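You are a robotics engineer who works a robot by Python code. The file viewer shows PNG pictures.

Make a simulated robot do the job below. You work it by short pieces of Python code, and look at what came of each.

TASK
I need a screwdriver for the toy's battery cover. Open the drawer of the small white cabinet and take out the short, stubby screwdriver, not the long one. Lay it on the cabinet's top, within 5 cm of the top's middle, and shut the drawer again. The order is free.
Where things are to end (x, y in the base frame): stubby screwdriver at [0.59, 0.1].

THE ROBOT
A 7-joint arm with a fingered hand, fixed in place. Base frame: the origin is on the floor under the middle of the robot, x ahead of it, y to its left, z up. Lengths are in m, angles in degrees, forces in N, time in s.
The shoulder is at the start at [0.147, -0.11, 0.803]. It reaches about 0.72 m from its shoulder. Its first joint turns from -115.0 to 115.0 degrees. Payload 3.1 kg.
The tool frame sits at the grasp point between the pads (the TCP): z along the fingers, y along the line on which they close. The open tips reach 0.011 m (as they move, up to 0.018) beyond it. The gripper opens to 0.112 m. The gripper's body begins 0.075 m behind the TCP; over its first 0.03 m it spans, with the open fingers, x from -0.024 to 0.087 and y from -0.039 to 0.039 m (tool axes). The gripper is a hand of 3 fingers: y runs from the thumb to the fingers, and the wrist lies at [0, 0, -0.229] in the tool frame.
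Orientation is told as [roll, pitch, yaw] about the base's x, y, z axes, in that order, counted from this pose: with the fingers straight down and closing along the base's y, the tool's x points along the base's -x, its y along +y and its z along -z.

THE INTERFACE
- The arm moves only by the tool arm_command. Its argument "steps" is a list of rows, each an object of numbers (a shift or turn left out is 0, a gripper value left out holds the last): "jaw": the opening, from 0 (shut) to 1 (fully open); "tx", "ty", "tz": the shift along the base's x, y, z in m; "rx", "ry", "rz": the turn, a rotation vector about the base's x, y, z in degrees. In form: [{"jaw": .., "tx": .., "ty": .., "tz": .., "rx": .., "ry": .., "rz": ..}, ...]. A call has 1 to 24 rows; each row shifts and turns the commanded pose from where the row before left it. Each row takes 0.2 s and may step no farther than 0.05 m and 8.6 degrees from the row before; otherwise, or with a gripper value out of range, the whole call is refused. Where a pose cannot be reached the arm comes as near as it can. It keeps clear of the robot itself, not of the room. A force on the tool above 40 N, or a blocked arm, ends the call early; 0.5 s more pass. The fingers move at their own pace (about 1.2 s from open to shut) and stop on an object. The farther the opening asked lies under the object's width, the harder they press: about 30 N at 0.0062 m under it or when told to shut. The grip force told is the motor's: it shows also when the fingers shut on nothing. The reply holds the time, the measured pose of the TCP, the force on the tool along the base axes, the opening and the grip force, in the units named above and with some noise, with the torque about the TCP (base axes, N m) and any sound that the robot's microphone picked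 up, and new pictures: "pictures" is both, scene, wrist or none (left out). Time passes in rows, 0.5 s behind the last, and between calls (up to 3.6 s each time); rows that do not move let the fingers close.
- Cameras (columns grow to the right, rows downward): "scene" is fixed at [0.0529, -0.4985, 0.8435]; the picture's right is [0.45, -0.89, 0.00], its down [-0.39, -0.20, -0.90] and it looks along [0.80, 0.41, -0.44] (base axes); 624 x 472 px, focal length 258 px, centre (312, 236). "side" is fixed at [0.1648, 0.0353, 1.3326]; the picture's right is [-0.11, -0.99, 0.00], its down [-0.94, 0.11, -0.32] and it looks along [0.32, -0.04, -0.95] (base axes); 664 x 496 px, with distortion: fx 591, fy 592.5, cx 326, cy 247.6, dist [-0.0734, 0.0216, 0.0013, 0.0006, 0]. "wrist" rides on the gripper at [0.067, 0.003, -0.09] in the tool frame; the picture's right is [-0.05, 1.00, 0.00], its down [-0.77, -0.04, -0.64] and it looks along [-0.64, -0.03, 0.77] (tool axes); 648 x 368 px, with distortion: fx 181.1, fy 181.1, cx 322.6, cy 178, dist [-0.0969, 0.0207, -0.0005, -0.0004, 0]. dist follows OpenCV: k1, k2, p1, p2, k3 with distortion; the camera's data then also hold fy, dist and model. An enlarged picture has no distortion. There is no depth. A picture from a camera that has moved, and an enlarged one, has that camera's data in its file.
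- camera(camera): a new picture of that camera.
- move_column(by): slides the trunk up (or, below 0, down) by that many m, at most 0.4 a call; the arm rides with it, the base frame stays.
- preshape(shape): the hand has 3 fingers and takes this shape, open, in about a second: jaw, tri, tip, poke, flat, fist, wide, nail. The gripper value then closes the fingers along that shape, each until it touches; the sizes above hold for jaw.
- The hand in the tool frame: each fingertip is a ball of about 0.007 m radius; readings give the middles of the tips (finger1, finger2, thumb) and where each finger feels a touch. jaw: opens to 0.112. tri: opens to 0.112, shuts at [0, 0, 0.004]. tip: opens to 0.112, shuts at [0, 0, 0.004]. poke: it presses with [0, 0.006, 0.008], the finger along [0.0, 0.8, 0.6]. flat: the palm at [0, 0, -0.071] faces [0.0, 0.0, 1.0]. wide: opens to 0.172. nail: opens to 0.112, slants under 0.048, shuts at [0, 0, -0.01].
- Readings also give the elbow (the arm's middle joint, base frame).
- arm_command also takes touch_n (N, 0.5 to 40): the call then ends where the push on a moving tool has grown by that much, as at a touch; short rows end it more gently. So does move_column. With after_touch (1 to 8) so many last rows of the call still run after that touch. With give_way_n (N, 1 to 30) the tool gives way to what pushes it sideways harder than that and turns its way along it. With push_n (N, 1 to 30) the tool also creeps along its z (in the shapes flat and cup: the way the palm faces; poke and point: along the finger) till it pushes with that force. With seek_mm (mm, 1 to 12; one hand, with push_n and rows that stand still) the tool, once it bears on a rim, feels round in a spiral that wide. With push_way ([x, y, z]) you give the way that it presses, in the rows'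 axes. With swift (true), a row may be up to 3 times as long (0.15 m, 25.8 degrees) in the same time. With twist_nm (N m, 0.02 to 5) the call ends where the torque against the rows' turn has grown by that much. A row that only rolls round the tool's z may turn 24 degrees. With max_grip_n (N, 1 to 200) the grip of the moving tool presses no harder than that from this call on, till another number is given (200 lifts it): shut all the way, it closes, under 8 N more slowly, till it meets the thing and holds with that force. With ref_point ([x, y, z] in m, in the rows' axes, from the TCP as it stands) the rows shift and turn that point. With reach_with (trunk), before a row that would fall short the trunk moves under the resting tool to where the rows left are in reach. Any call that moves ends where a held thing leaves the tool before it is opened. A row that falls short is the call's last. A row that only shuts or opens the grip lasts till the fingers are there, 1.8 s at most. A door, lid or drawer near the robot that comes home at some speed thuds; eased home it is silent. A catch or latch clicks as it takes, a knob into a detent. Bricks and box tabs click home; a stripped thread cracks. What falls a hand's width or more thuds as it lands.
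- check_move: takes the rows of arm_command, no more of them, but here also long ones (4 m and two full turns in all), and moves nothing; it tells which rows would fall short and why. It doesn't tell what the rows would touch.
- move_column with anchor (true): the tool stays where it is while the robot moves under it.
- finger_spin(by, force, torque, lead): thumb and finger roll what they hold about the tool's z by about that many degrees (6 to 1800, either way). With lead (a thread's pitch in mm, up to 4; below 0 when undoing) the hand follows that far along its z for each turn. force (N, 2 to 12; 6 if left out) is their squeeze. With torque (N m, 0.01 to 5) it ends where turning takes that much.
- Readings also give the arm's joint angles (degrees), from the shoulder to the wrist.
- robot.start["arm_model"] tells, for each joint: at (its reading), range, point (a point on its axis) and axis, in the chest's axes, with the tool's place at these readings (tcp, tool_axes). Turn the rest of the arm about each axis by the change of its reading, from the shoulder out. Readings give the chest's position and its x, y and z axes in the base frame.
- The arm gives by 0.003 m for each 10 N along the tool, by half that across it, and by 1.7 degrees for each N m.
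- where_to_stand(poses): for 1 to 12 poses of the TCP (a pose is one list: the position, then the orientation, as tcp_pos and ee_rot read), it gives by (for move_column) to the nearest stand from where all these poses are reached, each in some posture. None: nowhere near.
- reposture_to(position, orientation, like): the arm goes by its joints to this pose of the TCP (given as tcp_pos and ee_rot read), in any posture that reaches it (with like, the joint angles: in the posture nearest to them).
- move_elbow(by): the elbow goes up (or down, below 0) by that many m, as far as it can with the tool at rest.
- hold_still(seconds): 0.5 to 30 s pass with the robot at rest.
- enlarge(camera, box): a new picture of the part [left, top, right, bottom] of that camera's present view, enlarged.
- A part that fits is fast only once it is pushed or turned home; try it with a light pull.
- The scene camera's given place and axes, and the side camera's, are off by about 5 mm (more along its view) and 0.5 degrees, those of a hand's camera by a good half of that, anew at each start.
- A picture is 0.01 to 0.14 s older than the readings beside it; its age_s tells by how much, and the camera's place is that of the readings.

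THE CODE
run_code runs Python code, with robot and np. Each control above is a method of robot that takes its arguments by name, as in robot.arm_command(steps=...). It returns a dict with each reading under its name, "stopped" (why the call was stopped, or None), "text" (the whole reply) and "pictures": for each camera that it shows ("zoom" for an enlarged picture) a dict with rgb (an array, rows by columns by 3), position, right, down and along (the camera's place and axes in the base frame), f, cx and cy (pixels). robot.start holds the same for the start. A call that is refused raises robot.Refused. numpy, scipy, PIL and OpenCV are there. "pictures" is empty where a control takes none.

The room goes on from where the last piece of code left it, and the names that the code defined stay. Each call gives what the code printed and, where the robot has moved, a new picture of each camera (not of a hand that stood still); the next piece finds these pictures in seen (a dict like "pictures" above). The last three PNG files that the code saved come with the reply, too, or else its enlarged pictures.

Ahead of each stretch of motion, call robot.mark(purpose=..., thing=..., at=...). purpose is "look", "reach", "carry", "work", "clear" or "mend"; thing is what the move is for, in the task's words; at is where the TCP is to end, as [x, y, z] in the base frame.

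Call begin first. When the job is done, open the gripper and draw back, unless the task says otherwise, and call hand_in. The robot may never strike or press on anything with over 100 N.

Request:
begin()

```text
The code runs in /workdir/runs/start0.
t: 0.0
tcp_pos: [0.4636, -0.2005, 0.6847]
ee_rot: [0.1, 0.1, 0.1]
wrist_force: [0.0, 0.0, -0.3]
ft_torque: [0.0, -0.03, -0.01]
gripper_width: 0.1118
gripper_force: 0.0
shape: jaw
fingertips: [[0.0101, 0.0611, 0.0052], [-0.0095, 0.0614, 0.0051], [0.0001, -0.063, 0.0044]]
joint angles: [51.8, -36.1, 24.4, 102.3, 0.0, 53.4, -105.7]
elbow: [0.2722, -0.1468, 1.0234]
trunk travel left (down, up): [-0.4, 0.59]
chest position: [-0.0004, -0.001, 0.8236]
chest axes: [[1.0, -0.0002, -0.0012], [0.0002, 1.0, 0.0004], [0.0012, -0.0004, 1.0]]
at 0 s; pictures: scene, wrist, side
```

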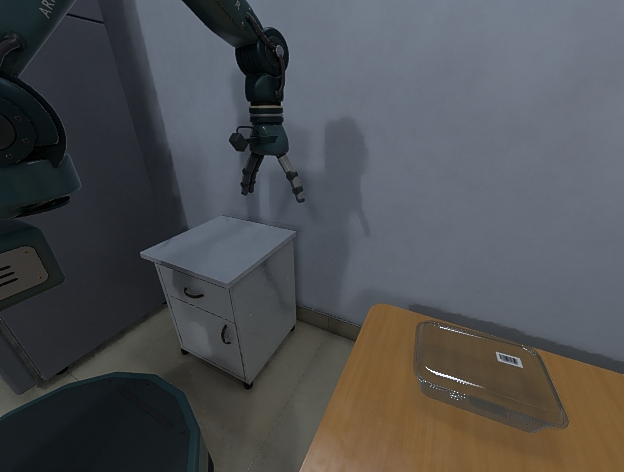

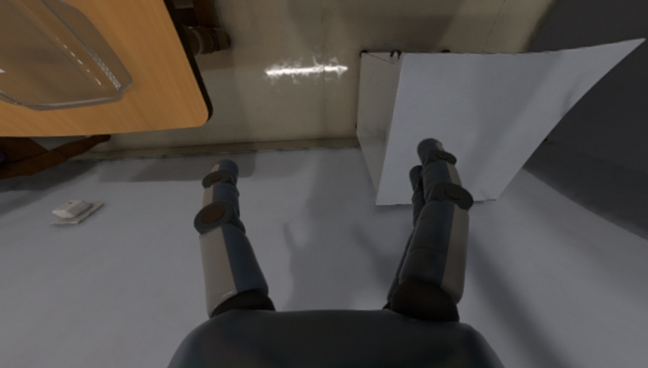

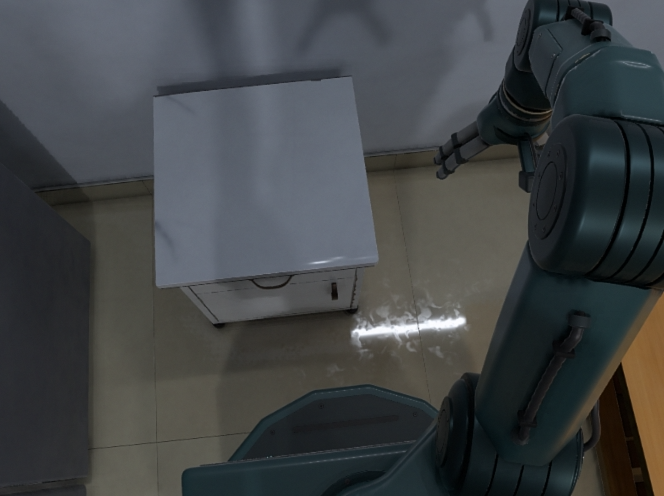

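```python
import json
print({k:(v if k not in('pictures',) else list(v)) for k,v in robot.start.items() if k!='text'})
for c,p in robot.start['pictures'].items():
    print(c,{k:v for k,v in p.items() if k!='rgb'})
from PIL import Image
z1=robot.enlarge(camera='scene',box=[125,195,325,405])
z2=robot.enlarge(camera='side',box=[140,220,400,340])
z3=robot.enlarge(camera='scene',box=[150,255,240,320])
for z in (z1,z2,z3):
    p=z['pictures']['zoom']; print(p['rgb'].shape,{k:v for k,v in p.items() if k!='rgb'})
```

```text
{'stopped': None, 't': 0.0, 'tcp_pos': [0.4636, -0.2005, 0.6847], 'ee_rot': [0.1, 0.1, 0.1], 'wrist_force': [0.0, 0.0, -0.3], 'ft_torque': [0.0, -0.03, -0.01], 'gripper_width': 0.1118, 'gripper_force': 0.0, 'shape': 'jaw', 'fingertips': [[0.0101, 0.0611, 0.0052], [-0.0095, 0.0614, 0.0051], [0.0001, -0.063, 0.0044]], 'joint angles': [51.8, -36.1, 24.4, 102.3, 0.0, 53.4, -105.7], 'elbow': [0.2722, -0.1468, 1.0234], 'trunk travel left (down, up)': [-0.4, 0.59], 'chest position': [-0.0004, -0.001, 0.8236], 'chest axes': [[1.0, -0.0002, -0.0012], [0.0002, 1.0, 0.0004], [0.0012, -0.0004, 1.0]], 'pictures': ['scene', 'wrist', 'side'], 'arm_model': {'at': [51.84, -36.15, 24.37, 102.26, 0.0, 53.37, -105.67], 'range': [[-112.0, 112.0], [-135.0, 135.0], [-18.0, 155.0], [2.0, 147.0], [-164.0, 164.0], [-115.0, 115.0], [-172.0, 172.0]], 'point': [[0.0591, 0.0003, -0.0998], [0.1455, -0.1098, -0.0197], [0.1455, -0.1098, 0.0003], [0.2681, -0.1442, 0.2012], [0.3435, -0.1654, 0.1848], [0.463, -0.199, 0.0928], [0.4631, -0.199, 0.0228]], 'axis': [[0.0012, -0.0004, -1.0], [0.0012, -0.0004, -1.0], [0.2704, 0.9627, 0.0], [0.2704, 0.9627, 0.0], [0.7734, -0.2173, -0.5956], [0.2704, 0.9627, -0.0001], [0.0012, -0.0004, -1.0]], 'slides': [False, False, False, False, False, False, False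], 'tcp': [0.4633, -0.199, -0.136], 'tool_axes': [[-1.0, 0.0003, -0.0012], [0.0003, 1.0, -0.0004], [0.0012, -0.0004, -1.0]]}}
scene {'position': array([ 0.0529, -0.4985,  0.8435]), 'right': array([ 0.4514, -0.8923,  0.    ]), 'down': array([-0.3895, -0.1971, -0.8997]), 'along': array([ 0.8028,  0.4061, -0.4365]), 'f': 258.2, 'cx': 312.0, 'cy': 236.0, 'age_s': 0.083}
wrist {'position': array([ 0.3985, -0.1958,  0.7757]), 'right': array([4.840e-02, 9.988e-01, 8.000e-04]), 'down': array([ 0.7715, -0.0379,  0.635 ]), 'along': array([ 0.6343, -0.0302, -0.7725]), 'f': 181.1, 'cx': 322.6, 'cy': 178.0, 'fy': 181.1, 'dist': array([-0.0969,  0.0207, -0.0005, -0.0004,  0.    ]), 'model': 'radial', 'age_s': 0.042}
side {'position': array([0.1648, 0.0353, 1.3326]), 'right': array([-0.1132, -0.9936,  0.    ]), 'down': array([-0.9418,  0.1073, -0.3187]), 'along': array([ 0.3166, -0.0361, -0.9479]), 'f': 591.0, 'cx': 326.0, 'cy': 247.6, 'fy': 592.5, 'dist': array([-0.0734,  0.0216,  0.0013,  0.0006,  0.    ]), 'model': 'radial', 'age_s': 0.057}
(472, 624, 3) {'position': array([ 0.0529, -0.4985,  0.8435]), 'right': array([ 0.4514, -0.8923,  0.    ]), 'down': array([-0.3895, -0.1971, -0.8997]), 'along': array([ 0.8028,  0.4061, -0.4365]), 'f': 580.4, 'cx': 507.5, 'cy': 92.2, 'age_s': 0.083}
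(498, 664, 3) {'position': array([0.1648, 0.0353, 1.3326]), 'right': array([-0.1132, -0.9936,  0.    ]), 'down': array([-0.9418,  0.1073, -0.3187]), 'along': array([ 0.3166, -0.0361, -0.9479]), 'f': 1498.7, 'cx': 475.9, 'cy': 166.4, 'age_s': 0.057}
(472, 624, 3) {'position': array([ 0.0529, -0.4985,  0.8435]), 'right': array([ 0.4514, -0.8923,  0.    ]), 'down': array([-0.3895, -0.1971, -0.8997]), 'along': array([ 0.8028,  0.4061, -0.4365]), 'f': 1790.3, 'cx': 1123.2, 'cy': -121.1, 'age_s': 0.083}
at 0 s; pictures: 002_zoom.png, 003_zoom.png, 004_zoom.png
```

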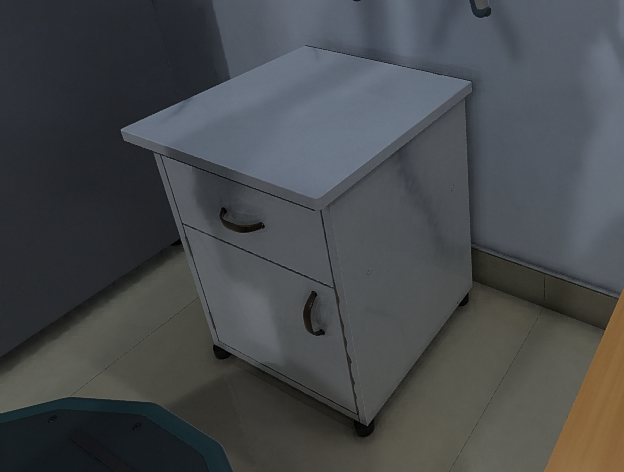

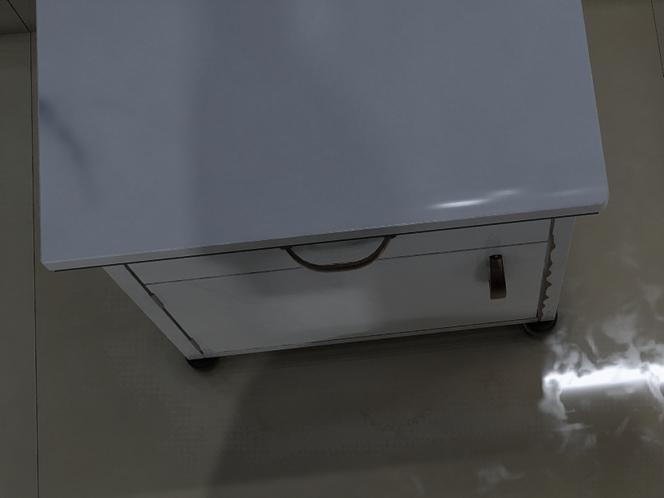

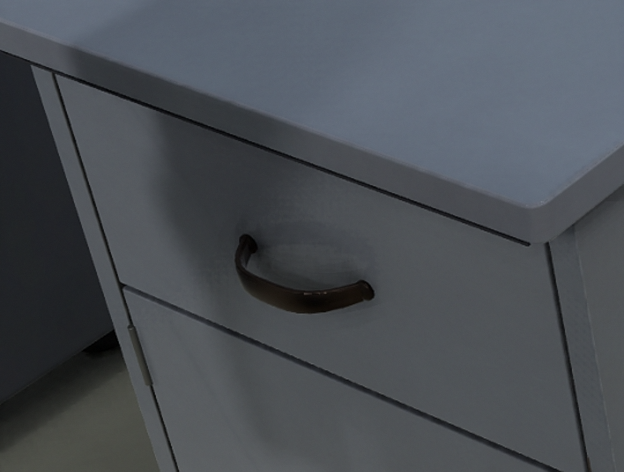

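```python
import cv2
def ray(p,u,v):
    f=p['f']; fy=p.get('fy',f)
    if 'dist' in p and p['dist'] is not None:
        K=np.array([[f,0,p['cx']],[0,fy,p['cy']],[0,0,1.]])
        xy=cv2.undistortPointsIter(np.array([[[u,v]]],float),K,np.array(p['dist'],float),None,None,(cv2.TERM_CRITERIA_COUNT|cv2.TERM_CRITERIA_EPS,100,1e-9))[0,0]
    else: xy=[(u-p['cx'])/f,(v-p['cy'])/fy]
    d=np.array(p['right'])*xy[0]+np.array(p['down'])*xy[1]+np.array(p['along'])
    return np.array(p['position'],float),d/np.linalg.norm(d)
def tri(*obs):
    A=np.zeros((3,3));b=np.zeros(3);R=[ray(*o) for o in obs]
    for o,d in R:
        M=np.eye(3)-np.outer(d,d);A+=M;b+=M@o
    X=np.linalg.solve(A,b)
    return X,[float(np.linalg.norm(np.cross(X-o,d))) for o,d in R]
def onp(p,u,v,ax,val):
    o,d=ray(p,u,v);return o+d*(val-o[ax])/d[ax]
def proj(p,X):
    d=np.array(X,float)-p['position'];x=d@p['right']/(d@p['along']);y=d@p['down']/(d@p['along'])
    if 'dist' in p:
        k1,k2,p1,p2,k3=p['dist'];r=x*x+y*y;s=1+k1*r+k2*r*r+k3*r**3
        x,y=x*s+2*p1*x*y+p2*(r+2*x*x),y*s+p1*(r+2*y*y)+2*p2*x*y
    return np.array([p['f']*x+p['cx'],p.get('fy',p['f'])*y+p['cy']])
np.set_printoptions(precision=4,suppress=True)
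S=robot.start['pictures']; Z1,Z2,Z3=[z['pictures']['zoom'] for z in (z1,z2,z3)]
print('FL',tri((Z1,121,129),(Z2,42,263)))
print('FR',tri((Z1,318,199),(Z2,608,198)),tri((Z3,533,208),(Z2,608,198)))
print('BL',tri((Z1,305,45),(S['side'],153,97)))
print('BR',tri((Z1,472,81),(S['side'],352,76)))
print('hL',tri((Z3,247,243),(Z2,286,247)))
print('hR',tri((Z3,366,290),(Z2,391,236)))
print('hM',tri((Z3,277,295),(Z2,340,268)))
print('drawer BL',tri((Z3,121,286),(Z2,146,284)))
print('drawer BR',tri((Z1,334,288),(Z2,550,241)))
z4=robot.enlarge(camera='side',box=[235,255,315,305])
z5=robot.enlarge(camera='scene',box=[175,278,215,308])
z6=robot.enlarge(camera='wrist',box=[350,30,470,100])
```

```text
FL (array([0.4242, 0.2683, 0.4604]), [0.0005928931740760273, 0.0005928931740760289])
FR (array([ 0.4269, -0.0756,  0.4584]), [0.0005345004537036737, 0.0005345004537037648]) (array([ 0.4258, -0.0751,  0.4596]), [0.001296007853918985, 0.0012960078539188927])
BL (array([0.759 , 0.2666, 0.4645]), [6.67888560518775e-05, 6.678885605185279e-05])
BR (array([ 0.7608, -0.0781,  0.4641]), [0.0003501921921989567, 0.0003501921921988932])
hL (array([0.448 , 0.132 , 0.3569]), [0.00022148991485689405, 0.00022148991485685518])
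hR (array([0.4483, 0.0607, 0.3564]), [0.0003066205805971906, 0.0003066205805971242])
hM (array([0.4317, 0.0969, 0.3521]), [0.0009265661529359703, 0.0009265661529358135])
drawer BL (array([0.4497, 0.2396, 0.2937]), [0.0009228777935738221, 0.000922877793573978])
drawer BR (array([ 0.4488, -0.0506,  0.297 ]), [0.00023840635898126063, 0.00023840635898123673])
at 0 s; pictures: 005_zoom.png, 006_zoom.png, 007_zoom.png
```

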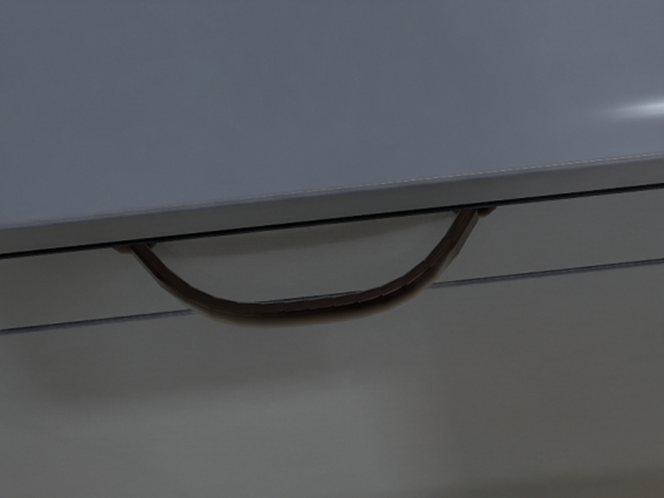

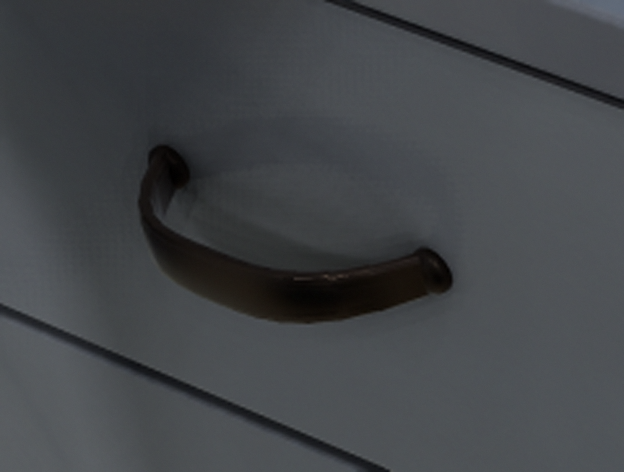

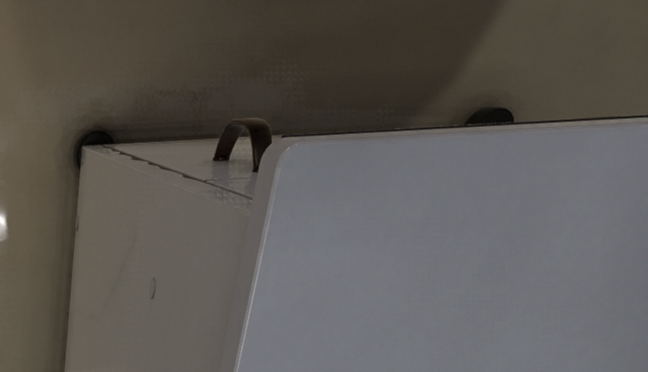

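```python
Z4,Z5,Z6=[z['pictures']['zoom'] for z in (z4,z5,z6)]
for uv in [(135,247),(480,208),(310,305),(312,322),(310,313)]:
    print(uv,onp(Z4,*uv,2,0.356),onp(Z4,*uv,2,0.362),onp(Z4,*uv,2,0.350))
for uv in [(170,166),(434,271),(230,255),(228,305),(230,280)]:
    print(uv,onp(Z5,*uv,0,0.449),onp(Z5,*uv,1,0.096))
z7=robot.enlarge(camera='side',box=[170,300,470,496])
z8=robot.enlarge(camera='scene',box=[0,280,256,472])
z9=robot.enlarge(camera='scene',box=[0,60,300,340])
```

```text
(135, 247) [0.4478 0.1321 0.356 ] [0.4461 0.1315 0.362 ] [0.4496 0.1327 0.35  ]
(480, 208) [0.4481 0.0604 0.356 ] [0.4463 0.0603 0.362 ] [0.4498 0.0606 0.35  ]
(310, 305) [0.4314 0.0972 0.356 ] [0.4297 0.0968 0.362 ] [0.433  0.0976 0.35  ]
(312, 322) [0.4277 0.0971 0.356 ] [0.4261 0.0967 0.362 ] [0.4294 0.0975 0.35  ]
(310, 313) [0.4297 0.0973 0.356 ] [0.4281 0.097  0.362 ] [0.4313 0.0977 0.35  ]
(170, 166) [0.449  0.1327 0.3558] [0.426  0.096  0.3842]
(434, 271) [0.449  0.061  0.3562] [0.4738 0.096  0.3257]
(230, 255) [0.449  0.1211 0.3383] [0.4329 0.096  0.3588]
(228, 305) [0.449  0.1258 0.3242] [0.4301 0.096  0.349 ]
(230, 280) [0.449  0.1231 0.3314] [0.4317 0.096  0.3538]
at 0 s; pictures: 008_zoom.png, 009_zoom.png, 010_zoom.png
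```

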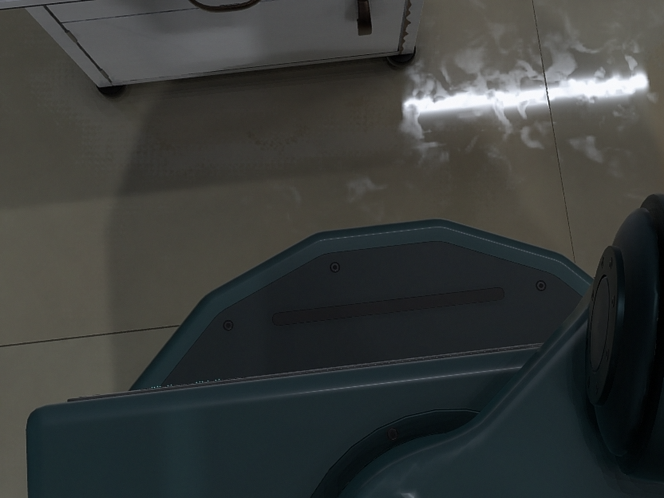

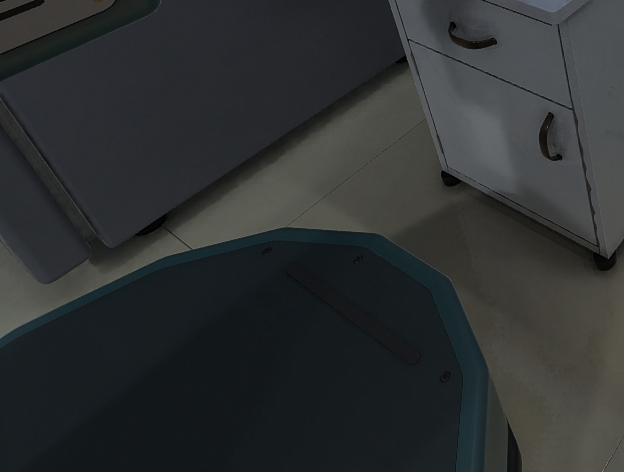

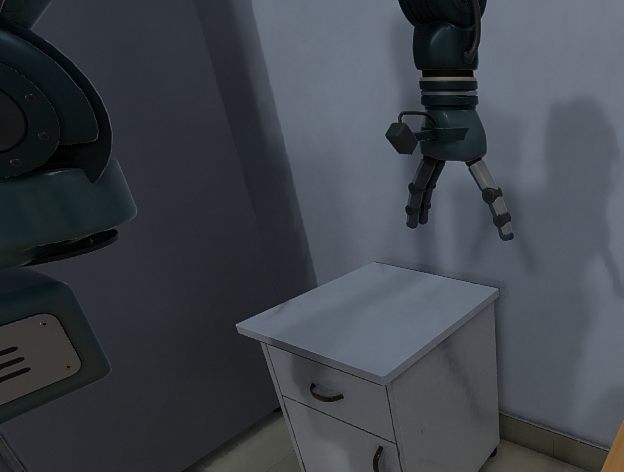

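```python
Z7,Z8,Z9=[z['pictures']['zoom'] for z in (z7,z8,z9)]
print(tri((Z7,335,267),(Z8,358,259)))
print(tri((Z7,541,286),(Z8,445,376)))
print(tri((Z7,228,325),(Z8,267,251)))
print(tri((Z7,318,233),(Z8,381,235)))
print(tri((Z7,440,220),(Z8,448,277)))
print('chest',tri((Z7,30,410),(Z9,65,285)))
from scipy.spatial.transform import Rotation as Ro
R0=np.array([[-1,0,0],[0,1,0],[0,0,-1.]])
def eul2R(e): return Ro.from_euler('xyz',e,degrees=True).as_matrix()@R0
def R2eul(R): return Ro.from_matrix(R@R0.T).as_euler('xyz',degrees=True)
def mkR(z,y):
    z=np.array(z,float);z/=np.linalg.norm(z);y=np.array(y,float);y-=z*(y@z);y/=np.linalg.norm(y)
    return np.column_stack([np.cross(y,z),y,z])
print(robot.start['text'])
for tilt in (30,45,60):
  t=np.radians(tilt)
  for s in (1,-1):
    R=mkR([np.sin(t),0,-np.cos(t)],[s*np.cos(t),0,s*np.sin(t)])
    e=R2eul(R).round(1).tolist()
    r=robot.where_to_stand(poses=[[0.43,0.096,0.356]+e,[0.25,0.096,0.356]+e])
    print(tilt,s,e,r['text'])
```

```text
(array([0.2324, 0.0363, 0.2524]), [9.584949581610144e-05, 9.58494958161472e-05])
(array([ 0.1996, -0.1277,  0.2525]), [0.0008791202299807759, 0.0008791202299807537])
(array([0.1973, 0.1266, 0.2511]), [0.0001039380413493565, 0.0001039380413493562])
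(array([0.2617, 0.0472, 0.2447]), [0.00035072305176972186, 0.0003507230517696195])
(array([ 0.261 , -0.0542,  0.2473]), [0.0008537938423132652, 0.0008537938423132882])
chest (array([0.1883, 0.187 , 0.6401]), [0.03321145177114643, 0.0332114517711464])
t: 0.0
tcp_pos: [0.4636, -0.2005, 0.6847]
ee_rot: [0.1, 0.1, 0.1]
wrist_force: [0.0, 0.0, -0.3]
ft_torque: [0.0, -0.03, -0.01]
gripper_width: 0.1118
gripper_force: 0.0
shape: jaw
fingertips: [[0.0101, 0.0611, 0.0052], [-0.0095, 0.0614, 0.0051], [0.0001, -0.063, 0.0044]]
joint angles: [51.8, -36.1, 24.4, 102.3, 0.0, 53.4, -105.7]
elbow: [0.2722, -0.1468, 1.0234]
trunk travel left (down, up): [-0.4, 0.59]
chest position: [-0.0004, -0.001, 0.8236]
chest axes: [[1.0, -0.0002, -0.0012], [0.0002, 1.0, 0.0004], [0.0012, -0.0004, 1.0]]
30 1 [30.0, 0.0, -90.0] by: 0.0
30 -1 [-30.0, 0.0, 90.0] by: 0.0
45 1 [45.0, 0.0, -90.0] by: None
45 -1 [-45.0, 0.0, 90.0] by: 0.0
60 1 [60.0, 0.0, -90.0] by: -0.1
60 -1 [-60.0, 0.0, 90.0] by: -0.1
at 0 s; pictures: scene, wrist, side
```

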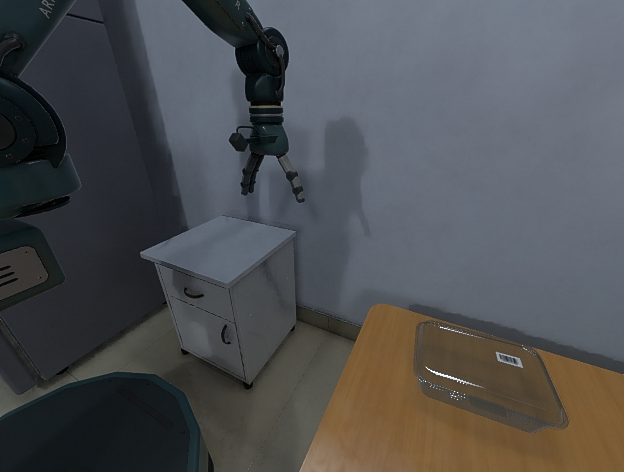

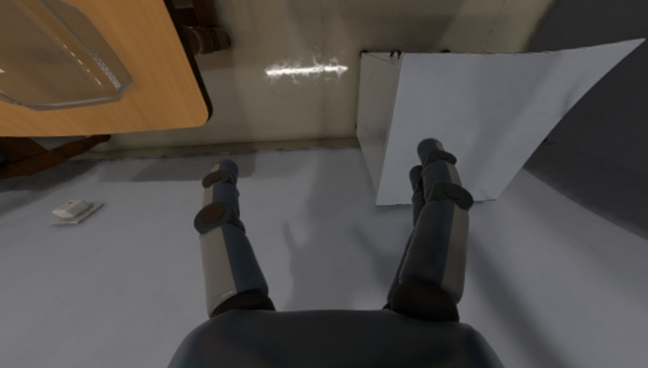

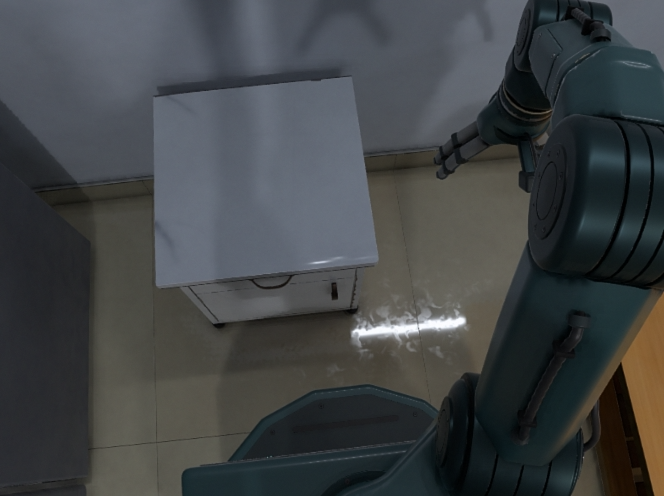

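```python
from scipy.spatial.transform import Slerp
from scipy.interpolate import CubicSpline, PchipInterpolator
def row(dp=(0,0,0),rv=(0,0,0),jaw=None):
    r=dict(tx=float(dp[0]),ty=float(dp[1]),tz=float(dp[2]),rx=float(rv[0]),ry=float(rv[1]),rz=float(rv[2]))
    if jaw is not None: r['jaw']=float(jaw)
    return r
def rows_from(P,Rs,jaws=None):
    out=[]
    for i in range(1,len(P)):
        rv=Ro.from_matrix(Rs[i]@Rs[i-1].T).as_rotvec(degrees=True)
        out.append(row(P[i]-P[i-1],rv,None if jaws is None else jaws[i]))
    return out
def ease(n,a=0.25):
    t=(np.arange(n)+.5)/n; v=np.minimum(1,np.minimum(t,1-t)/a+0.15); return np.r_[0,np.cumsum(v)]/v.sum()
def bez(C,s):
    C=np.array(C,float);tt=np.linspace(0,1,400)
    from math import comb
    n=len(C)-1
    B=sum(comb(n,i)*((1-tt)**(n-i)*tt**i)[:,None]*C[i] for i in range(n+1))
    L=np.r_[0,np.cumsum(np.linalg.norm(np.diff(B,axis=0),axis=1))];L/=L[-1]
    return np.column_stack([np.interp(s,L,B[:,k]) for k in range(3)])
def path(C,Ra,Rb,n,j0=None,j1=None,r0=0,r1=1,jr=(0,1)):
    s=ease(n);P=bez(C,s)
    sl=Slerp([0,1],Ro.from_matrix([Ra,Rb]));Rs=sl(np.clip((s-r0)/(r1-r0),0,1)).as_matrix()
    J=None if j0 is None else j0+(j1-j0)*np.clip((s-jr[0])/(jr[1]-jr[0]),0,1)
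    rows=rows_from(P,Rs,J)
    print('max step',max(np.linalg.norm([r['tx'],r['ty'],r['tz']]) for r in rows).round(4),max(np.linalg.norm([r['rx'],r['ry'],r['rz']]) for r in rows).round(2))
    return rows,P,Rs
def Rh(tilt,side=0):
    t=np.radians(tilt);R=mkR([np.sin(t),0,-np.cos(t)],[-np.cos(t),0,-np.sin(t)])
    return R@Ro.from_euler('y',-side,degrees=True).as_matrix()
p0=np.array(robot.start['tcp_pos']);Rs0=eul2R([0,0,0])
H=np.array([0.431,0.096,0.356])
for tilt,side in [(45,0),(40,0),(45,15),(45,25)]:
    R=Rh(tilt,side);pre=H-0.06*R[:,2]
    rows,P,Rs=path([p0,[0.40,-0.05,0.66],pre-0.10*R[:,2]+[0.03,0,0.03],pre],Rs0,R,17)
    rows+= [row(0.06*R[:,2])]+[row([-0.06,0,0]),row([-0.06,0,0])]+[row([-0.03,0,0])]*4
    print(tilt,side,R[:,2],robot.check_move(steps=rows)['text'])
```

```text
max step 0.0324 7.05
45 0 [ 0.7071  0.     -0.7071] would fall short: row 20, 21, 22, 23, 24 (row 20: the arm would meet the robot's body; short by 0.05 m and 0.0 degrees; another posture of the arm reaches the last pose; with reach_with the robot looks for a place from which the rows are in reach)
fingertips at the last pose, as now bent (base frame): [[0.151, 0.087, 0.31], [0.151, 0.107, 0.31], [0.239, 0.097, 0.399]]
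max step 0.0322 6.93
40 0 [ 0.6428  0.     -0.766 ] would fall short: row 20, 21, 22, 23, 24 (row 20: the arm would meet the robot's body; short by 0.032 m and 0.0 degrees; another posture of the arm reaches the last pose; with reach_with the robot looks for a place from which the rows are in reach)
fingertips at the last pose, as now bent (base frame): [[0.147, 0.087, 0.314], [0.147, 0.107, 0.314], [0.242, 0.097, 0.395]]
max step 0.0313 7.48
45 15 [ 0.683   0.2588 -0.683 ] would fall short: row 20, 21, 22, 23, 24 (row 20: the arm would meet the robot's body; short by 0.036 m and 0.0 degrees; another posture of the arm reaches the last pose; with reach_with the robot looks for a place from which the rows are in reach)
fingertips at the last pose, as now bent (base frame): [[0.153, 0.089, 0.308], [0.149, 0.108, 0.312], [0.239, 0.098, 0.399]]
max step 0.0307 7.82
45 25 [ 0.6409  0.4226 -0.6409] would fall short: row 8, 11, 12, 13, 14, 15, 16, 17, 18, 19, 20, 21, 22, 23, 24 (row 8: the arm would meet the robot's body; short by 0.005 m and 1.0 degrees; the last pose is in reach with the trunk moved by -0.05 m; with reach_with the robot looks for a place from which the rows are in reach)
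fingertips at the last pose, as now bent (base frame): [[0.154, 0.091, 0.307], [0.148, 0.109, 0.313], [0.239, 0.099, 0.399]]
at 0 s; pictures: scene, wrist, side
```

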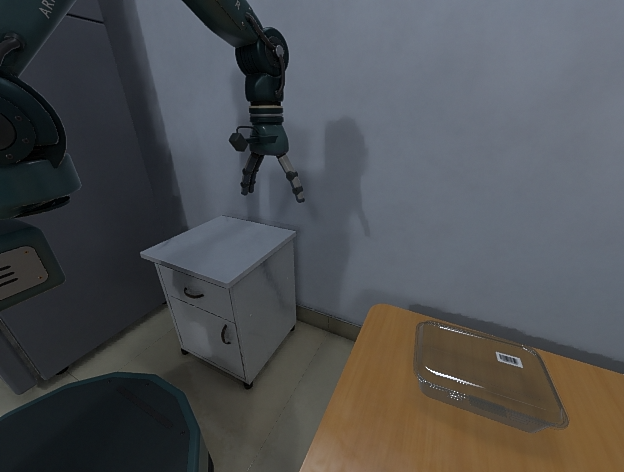

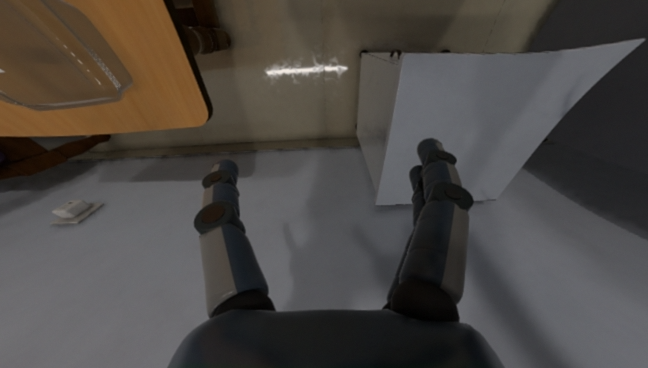

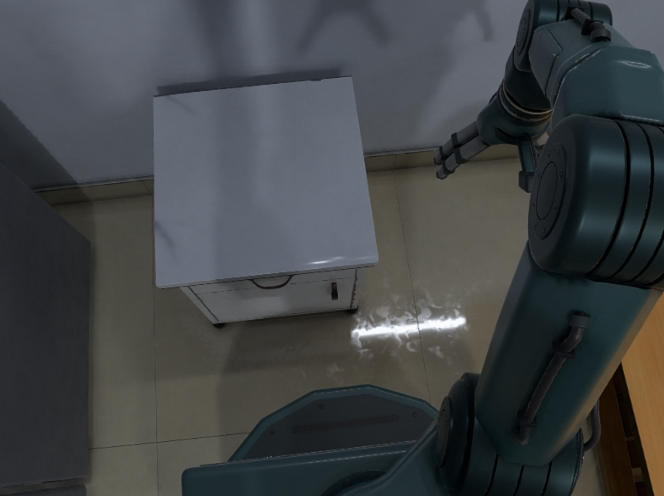

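```python
def tri_mirror(a,b):
    o1,d1=ray(*a);o2,d2=ray(*b);M=np.array([1,-1,1]);o2=o2*M;d2=d2*M
    A=np.zeros((3,3));bb=np.zeros(3)
    for o,d in((o1,d1),(o2,d2)):
        Mx=np.eye(3)-np.outer(d,d);A+=Mx;bb+=Mx@o
    X=np.linalg.solve(A,bb);return X,np.linalg.norm(np.cross(X-o1,d1))
X,e=tri_mirror((Z7,30,410),(Z9,65,285));print(X,e)
print(onp(Z9,110,370,1,-X[1]),onp(Z9,110,370,0,X[0]),onp(Z9,0,420,1,-X[1]))
for y in (-0.11,-0.15,-0.18): print(y,onp(Z9,136,212,1,y),onp(Z9,115,235,1,y),onp(Z9,110,160,1,y))
AM=robot.start['arm_model']
q0=np.array(AM['at']);PT=np.array(AM['point']);AX=np.array(AM['axis']);AX/=np.linalg.norm(AX,axis=1)[:,None]
RG=np.array(AM['range']);T0=np.array(AM['tcp']);TA=np.array(AM['tool_axes']).T
def fk(q,ch=0.8236):
    R=np.eye(3);t=np.zeros(3);pts=[]
    for i in range(7):
        pts.append(R@PT[i]+t)
        Ri=Ro.from_rotvec(AX[i]*np.radians(q[i]-q0[i])).as_matrix()
        t=R@(PT[i]-Ri@PT[i])+t;R=R@Ri
    off=np.array([0,-0.001,ch])
    return R@T0+t+off,R@TA,np.array(pts)+off
print(fk(q0))
for tilt in (20,25,30,35,40,45):
  for side in (0,20):
    out=[]
    for x in (0.31,0.28,0.25,0.22):
        e=R2eul(Rh(tilt,side)).round(1).tolist()
        out.append(robot.where_to_stand(poses=[[0.43,0.096,0.356]+e,[x,0.096,0.356]+e])['by'])
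    print(tilt,side,out)
```

```text
[0.1462 0.1695 0.7431] 0.011631346322106538
[ 0.135  -0.1695  0.6856] [ 0.1462 -0.1247  0.6641] [ 0.0868 -0.1695  0.6842]
-0.11 [ 0.2011 -0.11    0.7618] [ 0.1844 -0.11    0.7495] [ 0.1982 -0.11    0.7982]
-0.15 [ 0.1858 -0.15    0.7702] [ 0.1708 -0.15    0.7591] [ 0.1832 -0.15    0.8029]
-0.18 [ 0.1744 -0.18    0.7765] [ 0.1607 -0.18    0.7664] [ 0.172  -0.18    0.8064]
(array([ 0.4633, -0.2   ,  0.6876]), array([[-1.    ,  0.0003,  0.0012],
       [ 0.0003,  1.    , -0.0004],
       [-0.0012, -0.0004, -1.    ]]), array([[ 0.0591, -0.0007,  0.7238],
       [ 0.1455, -0.1108,  0.8039],
       [ 0.1455, -0.1108,  0.8239],
       [ 0.2681, -0.1452,  1.0248],
       [ 0.3435, -0.1664,  1.0084],
       [ 0.463 , -0.2   ,  0.9164],
       [ 0.4631, -0.2   ,  0.8464]]))
20 0 [0.0, 0.0, 0.0, -0.4]
20 20 [0.0, 0.0, 0.0, 0.0]
25 0 [0.0, 0.0, 0.0, 0.1]
25 20 [0.0, 0.0, 0.0, 0.0]
30 0 [0.0, 0.0, 0.0, 0.1]
30 20 [0.0, 0.0, 0.0, 0.0]
35 0 [0.0, 0.0, 0.0, 0.0]
35 20 [0.0, 0.1, 0.0, 0.0]
40 0 [0.0, 0.0, 0.0, 0.0]
40 20 [0.0, 0.0, 0.0, 0.0]
45 0 [0.0, 0.0, 0.0, 0.0]
45 20 [0.1, 0.0, 0.0, None]
at 0 s; pictures: scene, wrist, side
```

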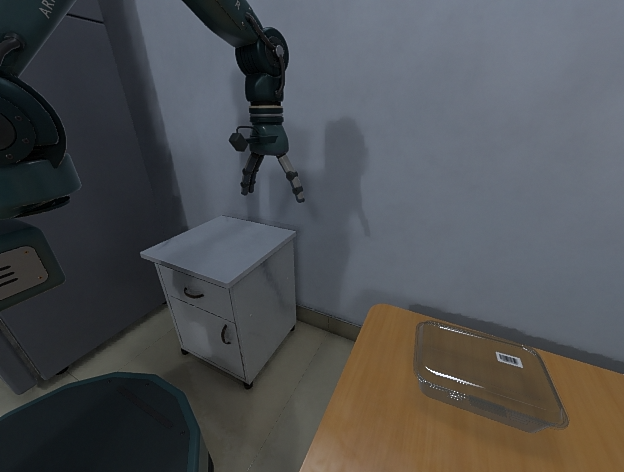

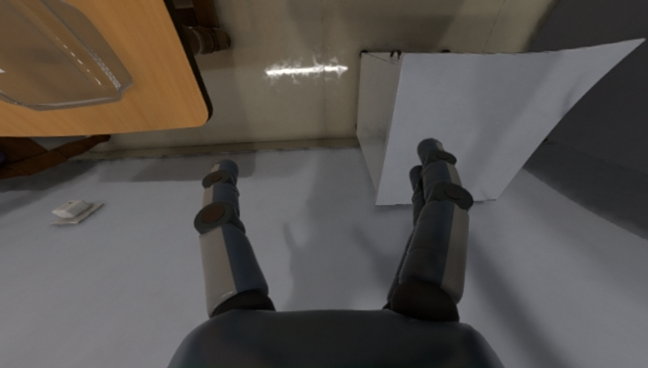

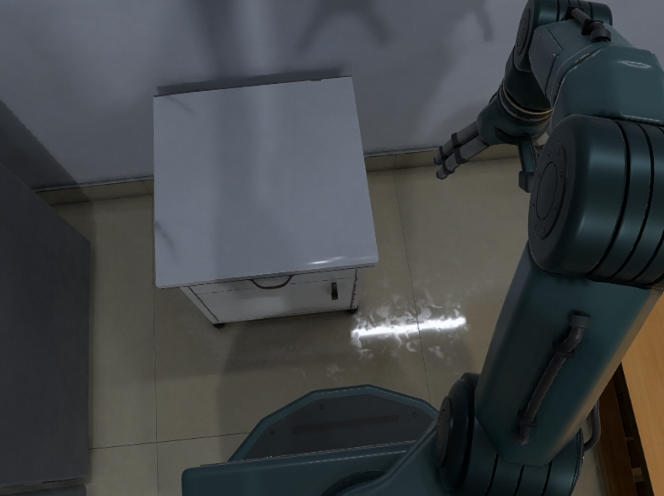

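```python
import re,io,contextlib
def firstshort(t):
    m=re.search(r'would fall short: row (\d+)',t)
    return (int(m.group(1)),re.search(r'\(row \d+: ([^;]*)',t).group(1)) if m else (None,'')
for dz in (0,0.06,0.12):
  for tilt,side in [(35,0),(42,0),(42,-20),(42,20),(55,0)]:
    R=Rh(tilt,side);Hh=H-[0,0,dz];pre=Hh-0.05*R[:,2]
    with contextlib.redirect_stdout(io.StringIO()):
        rows,P,Rs=path([p0,[0.42,-0.05,0.66],pre+[0.0,0,0.12],pre],Rs0,R,11)
    rows+= [row(0.05*R[:,2])]+[row([-0.02,0,0])]*12
    k,why=firstshort(robot.check_move(steps=rows)['text'])
    print(dz,tilt,side,k,None if k is None else (k-13)*0.02,why)
```

```text
0 35 0 18 0.1 the arm would meet the robot's body
0 42 0 17 0.08 the arm would meet the robot's body
0 42 -20 None None 
0 42 20 6 -0.14 the arm would meet the robot's body
0 55 0 15 0.04 the arm would meet the robot's body
0.06 35 0 17 0.08 the arm would meet the robot's body
0.06 42 0 16 0.06 the arm would meet the robot's body
0.06 42 -20 20 0.14 the arm would meet the robot's body
0.06 42 20 6 -0.14 the arm would meet the robot's body
0.06 55 0 15 0.04 the arm would meet the robot's body
0.12 35 0 17 0.08 the arm would meet the robot's body
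0.12 42 0 16 0.06 the arm would meet the robot's body
0.12 42 -20 18 0.1 the arm would meet the robot's body
0.12 42 20 6 -0.14 the arm would meet the robot's body
0.12 55 0 15 0.04 the arm would meet the robot's body
at 0 s; pictures: scene, wrist, side
```

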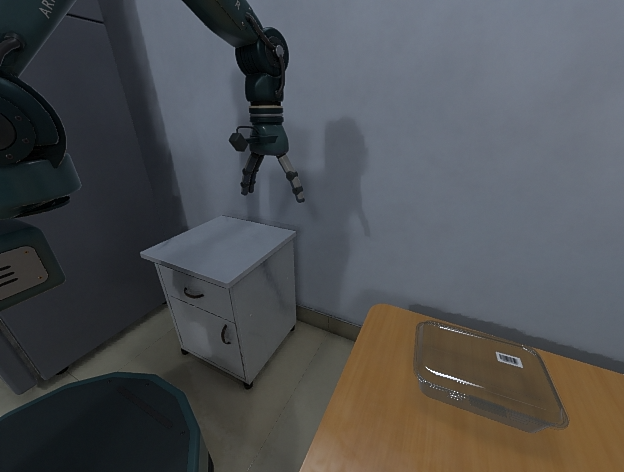

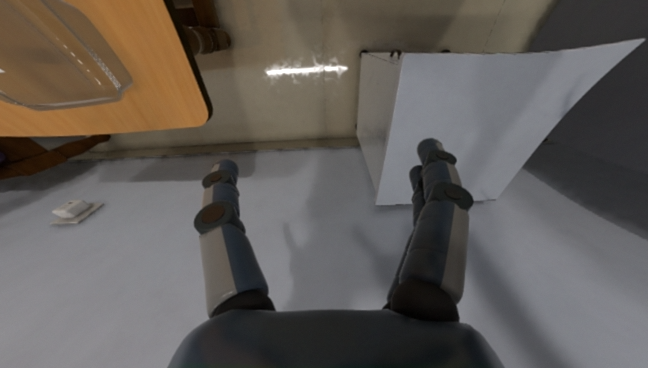

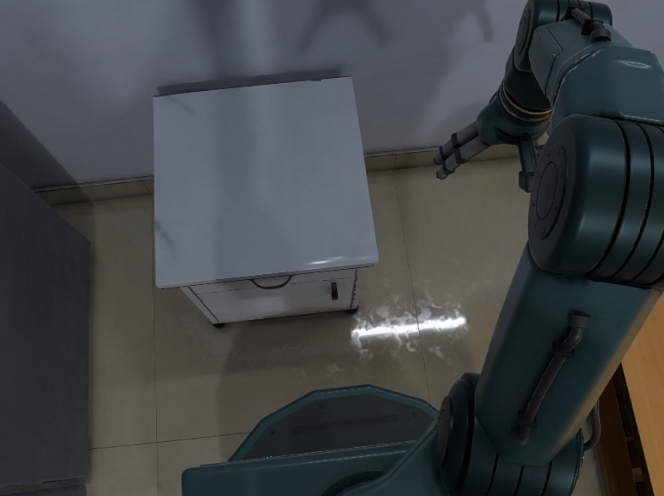

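```python
from scipy.optimize import least_squares
def ik(p,R,qi,j1=None,ch=0.8236,w=1e-4):
    qi=np.array(qi,float)
    def res(q):
        t,Rr,_=fk(q,ch)
        r=np.r_[(t-p)*10,Ro.from_matrix(Rr@R.T).as_rotvec(),w*(q-qi)]
        if j1 is not None: r=np.r_[r,0.01*(q[0]-j1)]
        return r
    s=least_squares(res,np.clip(qi,RG[:,0]+.1,RG[:,1]-.1),bounds=(RG[:,0],RG[:,1]))
    t,Rr,pts=fk(s.x,ch)
    return s.x,np.linalg.norm(t-p),pts
np.set_printoptions(precision=3,suppress=True,linewidth=160)
for j1 in (-43,-30,-55):
    q=np.array([j1,-j1,100,100,0,-60,0.])
    print('J1',j1)
    for x in (0.43,0.38,0.33,0.28,0.23,0.2):
        q,e,pts=ik(np.array([x,0.096,0.356]),Rh(42),q,j1)
        print(x,q.round(0),round(e,4),'sh',pts[2],'el',pts[3],pts[4],'wr',pts[5])
```

```text
J1 -43
0.43 [ -38.   28.  106.  111.    9.  -79. -172.] 0.002 sh [0.169 0.086 0.824] el [0.382 0.126 0.727] [0.366 0.123 0.649] wr [0.275 0.106 0.525]
0.38 [ -41.   31.  112.  115.    8.  -89. -172.] 0.001 sh [0.165 0.091 0.824] el [0.367 0.128 0.705] [0.338 0.122 0.631] wr [0.226 0.102 0.526]
0.33 [ -43.   33.  120.  117.    6.  -99. -172.] 0.0001 sh [0.162 0.094 0.824] el [0.347 0.125 0.678] [0.305 0.118 0.61 ] wr [0.177 0.097 0.526]
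0.28 [ -44.   36.  129.  117.    5. -108. -172.] 0.0006 sh [0.159 0.097 0.824] el [0.319 0.121 0.649] [0.267 0.113 0.589] wr [0.127 0.092 0.526]
0.23 [ -46.   38.  139.  114.    4. -115. -172.] 0.0014 sh [0.157 0.099 0.824] el [0.284 0.117 0.624] [0.225 0.108 0.571] wr [0.078 0.089 0.527]
0.2 [ -48.   41.  142.  115.    4. -115. -172.] 0.0032 sh [0.153 0.103 0.824] el [0.27  0.119 0.618] [0.208 0.11  0.568] wr [0.059 0.091 0.532]
J1 -30
0.43 [ -30.   14.  107.  112.   10.  -80. -170.] 0.0 sh [0.18  0.069 0.824] el [0.388 0.127 0.724] [0.37  0.122 0.647] wr [0.277 0.096 0.526]
0.38 [ -30.    0.  113.  116.   20.  -87. -158.] 0.0 sh [0.18  0.069 0.824] el [0.356 0.171 0.7  ] [0.328 0.154 0.627] wr [0.227 0.096 0.526]
0.33 [ -30.  -68.  118.  117.   50.  -60. -111.] 0.0 sh [0.18  0.069 0.824] el [0.155 0.261 0.685] [0.16  0.221 0.615] wr [0.177 0.096 0.526]
0.28 [ -30. -123.  112.  115.   64.  -19.  -83.] 0.0 sh [0.18  0.069 0.824] el [-0.003  0.161  0.704] [0.025 0.147 0.63 ] wr [0.127 0.096 0.526]
0.23 [ -30. -135.  106.  111.  111.  -10. -122.] 0.0002 sh [0.18  0.069 0.824] el [-0.03   0.126  0.727] [-0.013  0.121  0.649] wr [0.077 0.097 0.526]
0.2 [ -31. -135.  103.  108.  143.  -13. -155.] 0.0013 sh [0.179 0.071 0.824] el [-0.036  0.125  0.739] [-0.028  0.123  0.66 ] wr [0.048 0.104 0.527]
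J1 -55
0.43 [ -47.   39.  105.  109.    9.  -77. -172.] 0.0041 sh [0.155 0.101 0.824] el [0.372 0.128 0.73 ] [0.36  0.126 0.651] wr [0.274 0.115 0.524]
0.38 [ -48.   39.  111.  114.   10.  -86. -172.] 0.0033 sh [0.152 0.104 0.824] el [0.358 0.136 0.71 ] [0.331 0.132 0.634] wr [0.225 0.115 0.524]
0.33 [ -50.   42.  118.  117.    9.  -96. -172.] 0.0025 sh [0.148 0.107 0.824] el [0.339 0.137 0.684] [0.3   0.13  0.615] wr [0.176 0.111 0.525]
0.28 [ -55.    1.  127.  117.   33.  -92. -133.] 0.0 sh [0.139 0.114 0.824] el [0.238 0.25  0.655] [0.208 0.209 0.593] wr [0.127 0.096 0.526]
0.23 [ -55.   39.  136.  115.   11. -112. -164.] 0.0 sh [0.139 0.114 0.824] el [0.273 0.152 0.631] [0.218 0.136 0.576] wr [0.077 0.096 0.526]
0.2 [ -56.   43.  141.  114.    9. -115. -166.] 0.0008 sh [0.137 0.116 0.824] el [0.255 0.143 0.619] [0.195 0.129 0.568] wr [0.05  0.096 0.528]
at 0 s; pictures: none, as the robot has not moved
```

```python
def Rf(tilt,side=0):
    t=np.radians(tilt);R=mkR([np.sin(t),0,-np.cos(t)],[np.cos(t),0,np.sin(t)])
    return R@Ro.from_euler('y',side,degrees=True).as_matrix()
for tilt,side in [(35,0),(40,0),(45,0),(40,-10),(40,-20)]:
    R=Rf(tilt,side);Hh=H;pre=Hh-0.05*R[:,2]
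    with contextlib.redirect_stdout(io.StringIO()):
        rows,P,Rs=path([p0,[0.42,-0.05,0.66],pre+[0.0,0,0.12],pre],Rs0,R,11)
    rows+= [row(0.05*R[:,2])]+[row([-0.02,0,0])]*12
    k,why=firstshort(robot.check_move(steps=rows)['text'])
    print(tilt,side,R[:,2],k,None if k is None else (k-13)*0.02,why)
for ch in (0.8236,0.87):
  for tilt in (40,):
    j1=-43;q=np.array([j1,-j1,100,100,0,-60,0.])
    print('ch',ch,tilt)
    for x in (0.43,0.38,0.33,0.28,0.25,0.23,0.2):
        q,e,pts=ik(np.array([x,0.096,0.356]),Rf(tilt),q,j1,ch)
        print(x,q.round(0),round(e,4),'sh',pts[2],'el',pts[3],pts[4],'wr',pts[5])
for tgt,tilt in [([0.36,0.096,0.50],20),([0.34,0.096,0.46],25),([0.37,0.096,0.54],10)]:
    qt,e,pts=ik(np.array(tgt),Rf(tilt),[-43,43,90,120,0,-60,0],-43);print(tgt,tilt,qt,e)
    for s in np.linspace(0,1,9):
        t,Rr,pts=fk(q0+(qt-q0)*s);print('  ',t,Rr[:,2],'el',pts[3],'wr',pts[5])
```

```text
35 0 [ 0.574  0.    -0.819] 18 0.1 the arm would meet the robot's body
40 0 [ 0.643  0.    -0.766] 17 0.08 the arm would meet the robot's body
45 0 [ 0.707  0.    -0.707] 8 -0.1 the arm would meet the robot's body
40 -10 [ 0.633 -0.174 -0.754] 17 0.08 the arm would meet the robot's body
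40 -20 [ 0.604 -0.342 -0.72 ] 17 0.08 the arm would meet the robot's body
ch 0.8236 40
0.43 [-43.  42. 103. 111.   0. -74.   0.] 0.0 sh [0.161 0.095 0.824] el [0.383 0.097 0.738] [0.37  0.097 0.659] wr [0.283 0.096 0.531]
0.38 [-43.  42. 110. 116.   1. -86.   1.] 0.0 sh [0.161 0.095 0.824] el [0.372 0.099 0.714] [0.344 0.098 0.639] wr [0.233 0.096 0.531]
0.33 [-43.  40. 118. 119.   2. -97.   3.] 0.0 sh [0.161 0.095 0.824] el [0.354 0.106 0.684] [0.312 0.104 0.616] wr [0.183 0.096 0.531]
0.28 [ -43.   45.  128.  119.   -2. -106.   -2.] 0.0 sh [0.161 0.095 0.824] el [0.327 0.088 0.653] [0.274 0.09  0.593] wr [0.133 0.096 0.531]
0.25 [ -43.   44.  134.  117.   -1. -111.   -1.] 0.0 sh [0.161 0.095 0.824] el [0.307 0.092 0.636] [0.249 0.093 0.581] wr [0.103 0.096 0.531]
0.23 [ -43.   44.  139.  116.   -1. -114.   -1.] 0.0 sh [0.161 0.095 0.824] el [0.292 0.093 0.625] [0.232 0.094 0.573] wr [0.083 0.096 0.531]
0.2 [ -45.   44.  142.  115.    1. -115.    1.] 0.0022 sh [0.158 0.098 0.824] el [0.276 0.101 0.617] [0.213 0.1   0.569] wr [0.062 0.096 0.536]
ch 0.87 40
0.43 [-43.  42. 113.  96.   0. -69.   0.] 0.0 sh [0.161 0.095 0.87 ] el [0.364 0.097 0.746] [0.358 0.097 0.666] wr [0.283 0.096 0.531]
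0.38 [-43.  42. 119. 101.   1. -80.   1.] 0.0 sh [0.161 0.095 0.87 ] el [0.352 0.098 0.728] [0.331 0.098 0.65 ] wr [0.233 0.096 0.531]
0.33 [-43.  40. 126. 103.   2. -89.   3.] 0.0 sh [0.161 0.095 0.87 ] el [0.332 0.105 0.705] [0.299 0.103 0.632] wr [0.183 0.096 0.531]
0.28 [-43.  46. 134. 103.  -2. -97.  -2.] 0.0 sh [0.161 0.095 0.87 ] el [0.306 0.088 0.682] [0.263 0.09  0.614] wr [0.133 0.096 0.531]
0.25 [ -43.   44.  140.  102.   -1. -102.   -1.] 0.0 sh [0.161 0.095 0.87 ] el [0.287 0.092 0.668] [0.239 0.093 0.604] wr [0.103 0.096 0.531]
0.23 [ -43.   44.  144.  100.   -1. -104.   -1.] 0.0 sh [0.161 0.095 0.87 ] el [0.273 0.093 0.66 ] [0.222 0.094 0.598] wr [0.083 0.096 0.531]
0.2 [ -43.   44.  150.   97.   -0. -107.   -1.] 0.0 sh [0.161 0.095 0.87 ] el [0.25  0.094 0.649] [0.196 0.094 0.591] wr [0.053 0.096 0.531]
[0.36, 0.096, 0.5] 20 [-53.389  60.267  51.67  147.     -4.771 -33.391  -2.693] 0.005829690557460349
   [ 0.463 -0.2    0.688] [ 0.001 -0.    -1.   ] el [ 0.268 -0.145  1.025] wr [ 0.463 -0.2    0.916]
   [ 0.487 -0.173  0.649] [ 0.031 -0.015 -0.999] el [ 0.303 -0.123  1.017] wr [ 0.48  -0.169  0.878]
   [ 0.5   -0.139  0.614] [ 0.061 -0.026 -0.998] el [ 0.332 -0.096  1.008] wr [ 0.486 -0.133  0.843]
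   [ 0.502 -0.101  0.583] [ 0.093 -0.032 -0.995] el [ 0.353 -0.065  0.999] wr [ 0.481 -0.093  0.81 ]
   [ 0.494 -0.059  0.555] [ 0.126 -0.033 -0.992] el [ 0.367 -0.032  0.989] wr [ 0.465 -0.052  0.782]
   [ 0.475 -0.017  0.533] [ 0.159 -0.028 -0.987] el [0.373 0.001 0.979] wr [ 0.438 -0.011  0.759]
   [0.446 0.024 0.516] [ 0.192 -0.018 -0.981] el [0.371 0.033 0.968] wr [0.402 0.028 0.74 ]
   [0.409 0.062 0.503] [ 0.225 -0.003 -0.974] el [0.362 0.062 0.956] wr [0.357 0.063 0.726]
   [0.365 0.095 0.497] [ 0.257  0.015 -0.966] el [0.346 0.087 0.944] wr [0.306 0.092 0.718]
[0.34, 0.096, 0.46] 25 [-52.78   63.352  73.444 147.     -6.046 -62.819  -7.018] 0.007734162673967885
   [ 0.463 -0.2    0.688] [ 0.001 -0.    -1.   ] el [ 0.268 -0.145  1.025] wr [ 0.463 -0.2    0.916]
   [ 0.492 -0.177  0.634] [ 0.046 -0.021 -0.999] el [ 0.311 -0.127  1.01 ] wr [ 0.481 -0.173  0.863]
   [ 0.506 -0.146  0.585] [ 0.093 -0.035 -0.995] el [ 0.347 -0.103  0.993] wr [ 0.485 -0.138  0.813]
   [ 0.507 -0.109  0.543] [ 0.141 -0.042 -0.989] el [ 0.375 -0.075  0.974] wr [ 0.475 -0.1    0.769]
   [ 0.494 -0.067  0.508] [ 0.191 -0.04  -0.981] el [ 0.393 -0.045  0.954] wr [ 0.451 -0.058  0.732]
   [ 0.47  -0.024  0.481] [ 0.241 -0.031 -0.97 ] el [ 0.402 -0.014  0.932] wr [ 0.415 -0.017  0.702]
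   [0.435 0.02  0.462] [ 0.291 -0.016 -0.957] el [0.402 0.016 0.908] wr [0.368 0.023 0.681]
   [0.392 0.06  0.454] [ 0.34   0.003 -0.94 ] el [0.392 0.044 0.884] wr [0.314 0.059 0.669]
   [0.344 0.095 0.454] [ 0.389  0.023 -0.921] el [0.375 0.068 0.859] wr [0.255 0.09  0.664]
[0.37, 0.096, 0.54] 10 [-46.671  48.371  36.031 147.     -1.758 -10.456   0.053] 0.0021057458577817298
   [ 0.463 -0.2    0.688] [ 0.001 -0.    -1.   ] el [ 0.268 -0.145  1.025] wr [ 0.463 -0.2    0.916]
   [ 0.481 -0.168  0.66 ] [ 0.016 -0.007 -1.   ] el [ 0.296 -0.122  1.022] wr [ 0.478 -0.167  0.889]
   [ 0.491 -0.132  0.635] [ 0.032 -0.012 -0.999] el [ 0.318 -0.094  1.018] wr [ 0.484 -0.13   0.864]
   [ 0.493 -0.093  0.612] [ 0.048 -0.015 -0.999] el [ 0.334 -0.062  1.015] wr [ 0.481 -0.09   0.84 ]
   [ 0.485 -0.052  0.591] [ 0.064 -0.016 -0.998] el [ 0.344 -0.029  1.011] wr [ 0.47  -0.048  0.82 ]
   [ 0.468 -0.011  0.574] [ 0.081 -0.015 -0.997] el [0.348 0.005 1.007] wr [ 0.45  -0.008  0.802]
   [0.443 0.028 0.559] [ 0.098 -0.011 -0.995] el [0.345 0.038 1.003] wr [0.421 0.031 0.787]
   [0.411 0.064 0.548] [ 0.114 -0.006 -0.993] el [0.335 0.069 0.999] wr [0.385 0.066 0.775]
   [0.372 0.096 0.539] [ 0.13   0.001 -0.991] el [0.32  0.096 0.995] wr [0.342 0.096 0.766]
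at 0 s; pictures: scene, wrist, side
```

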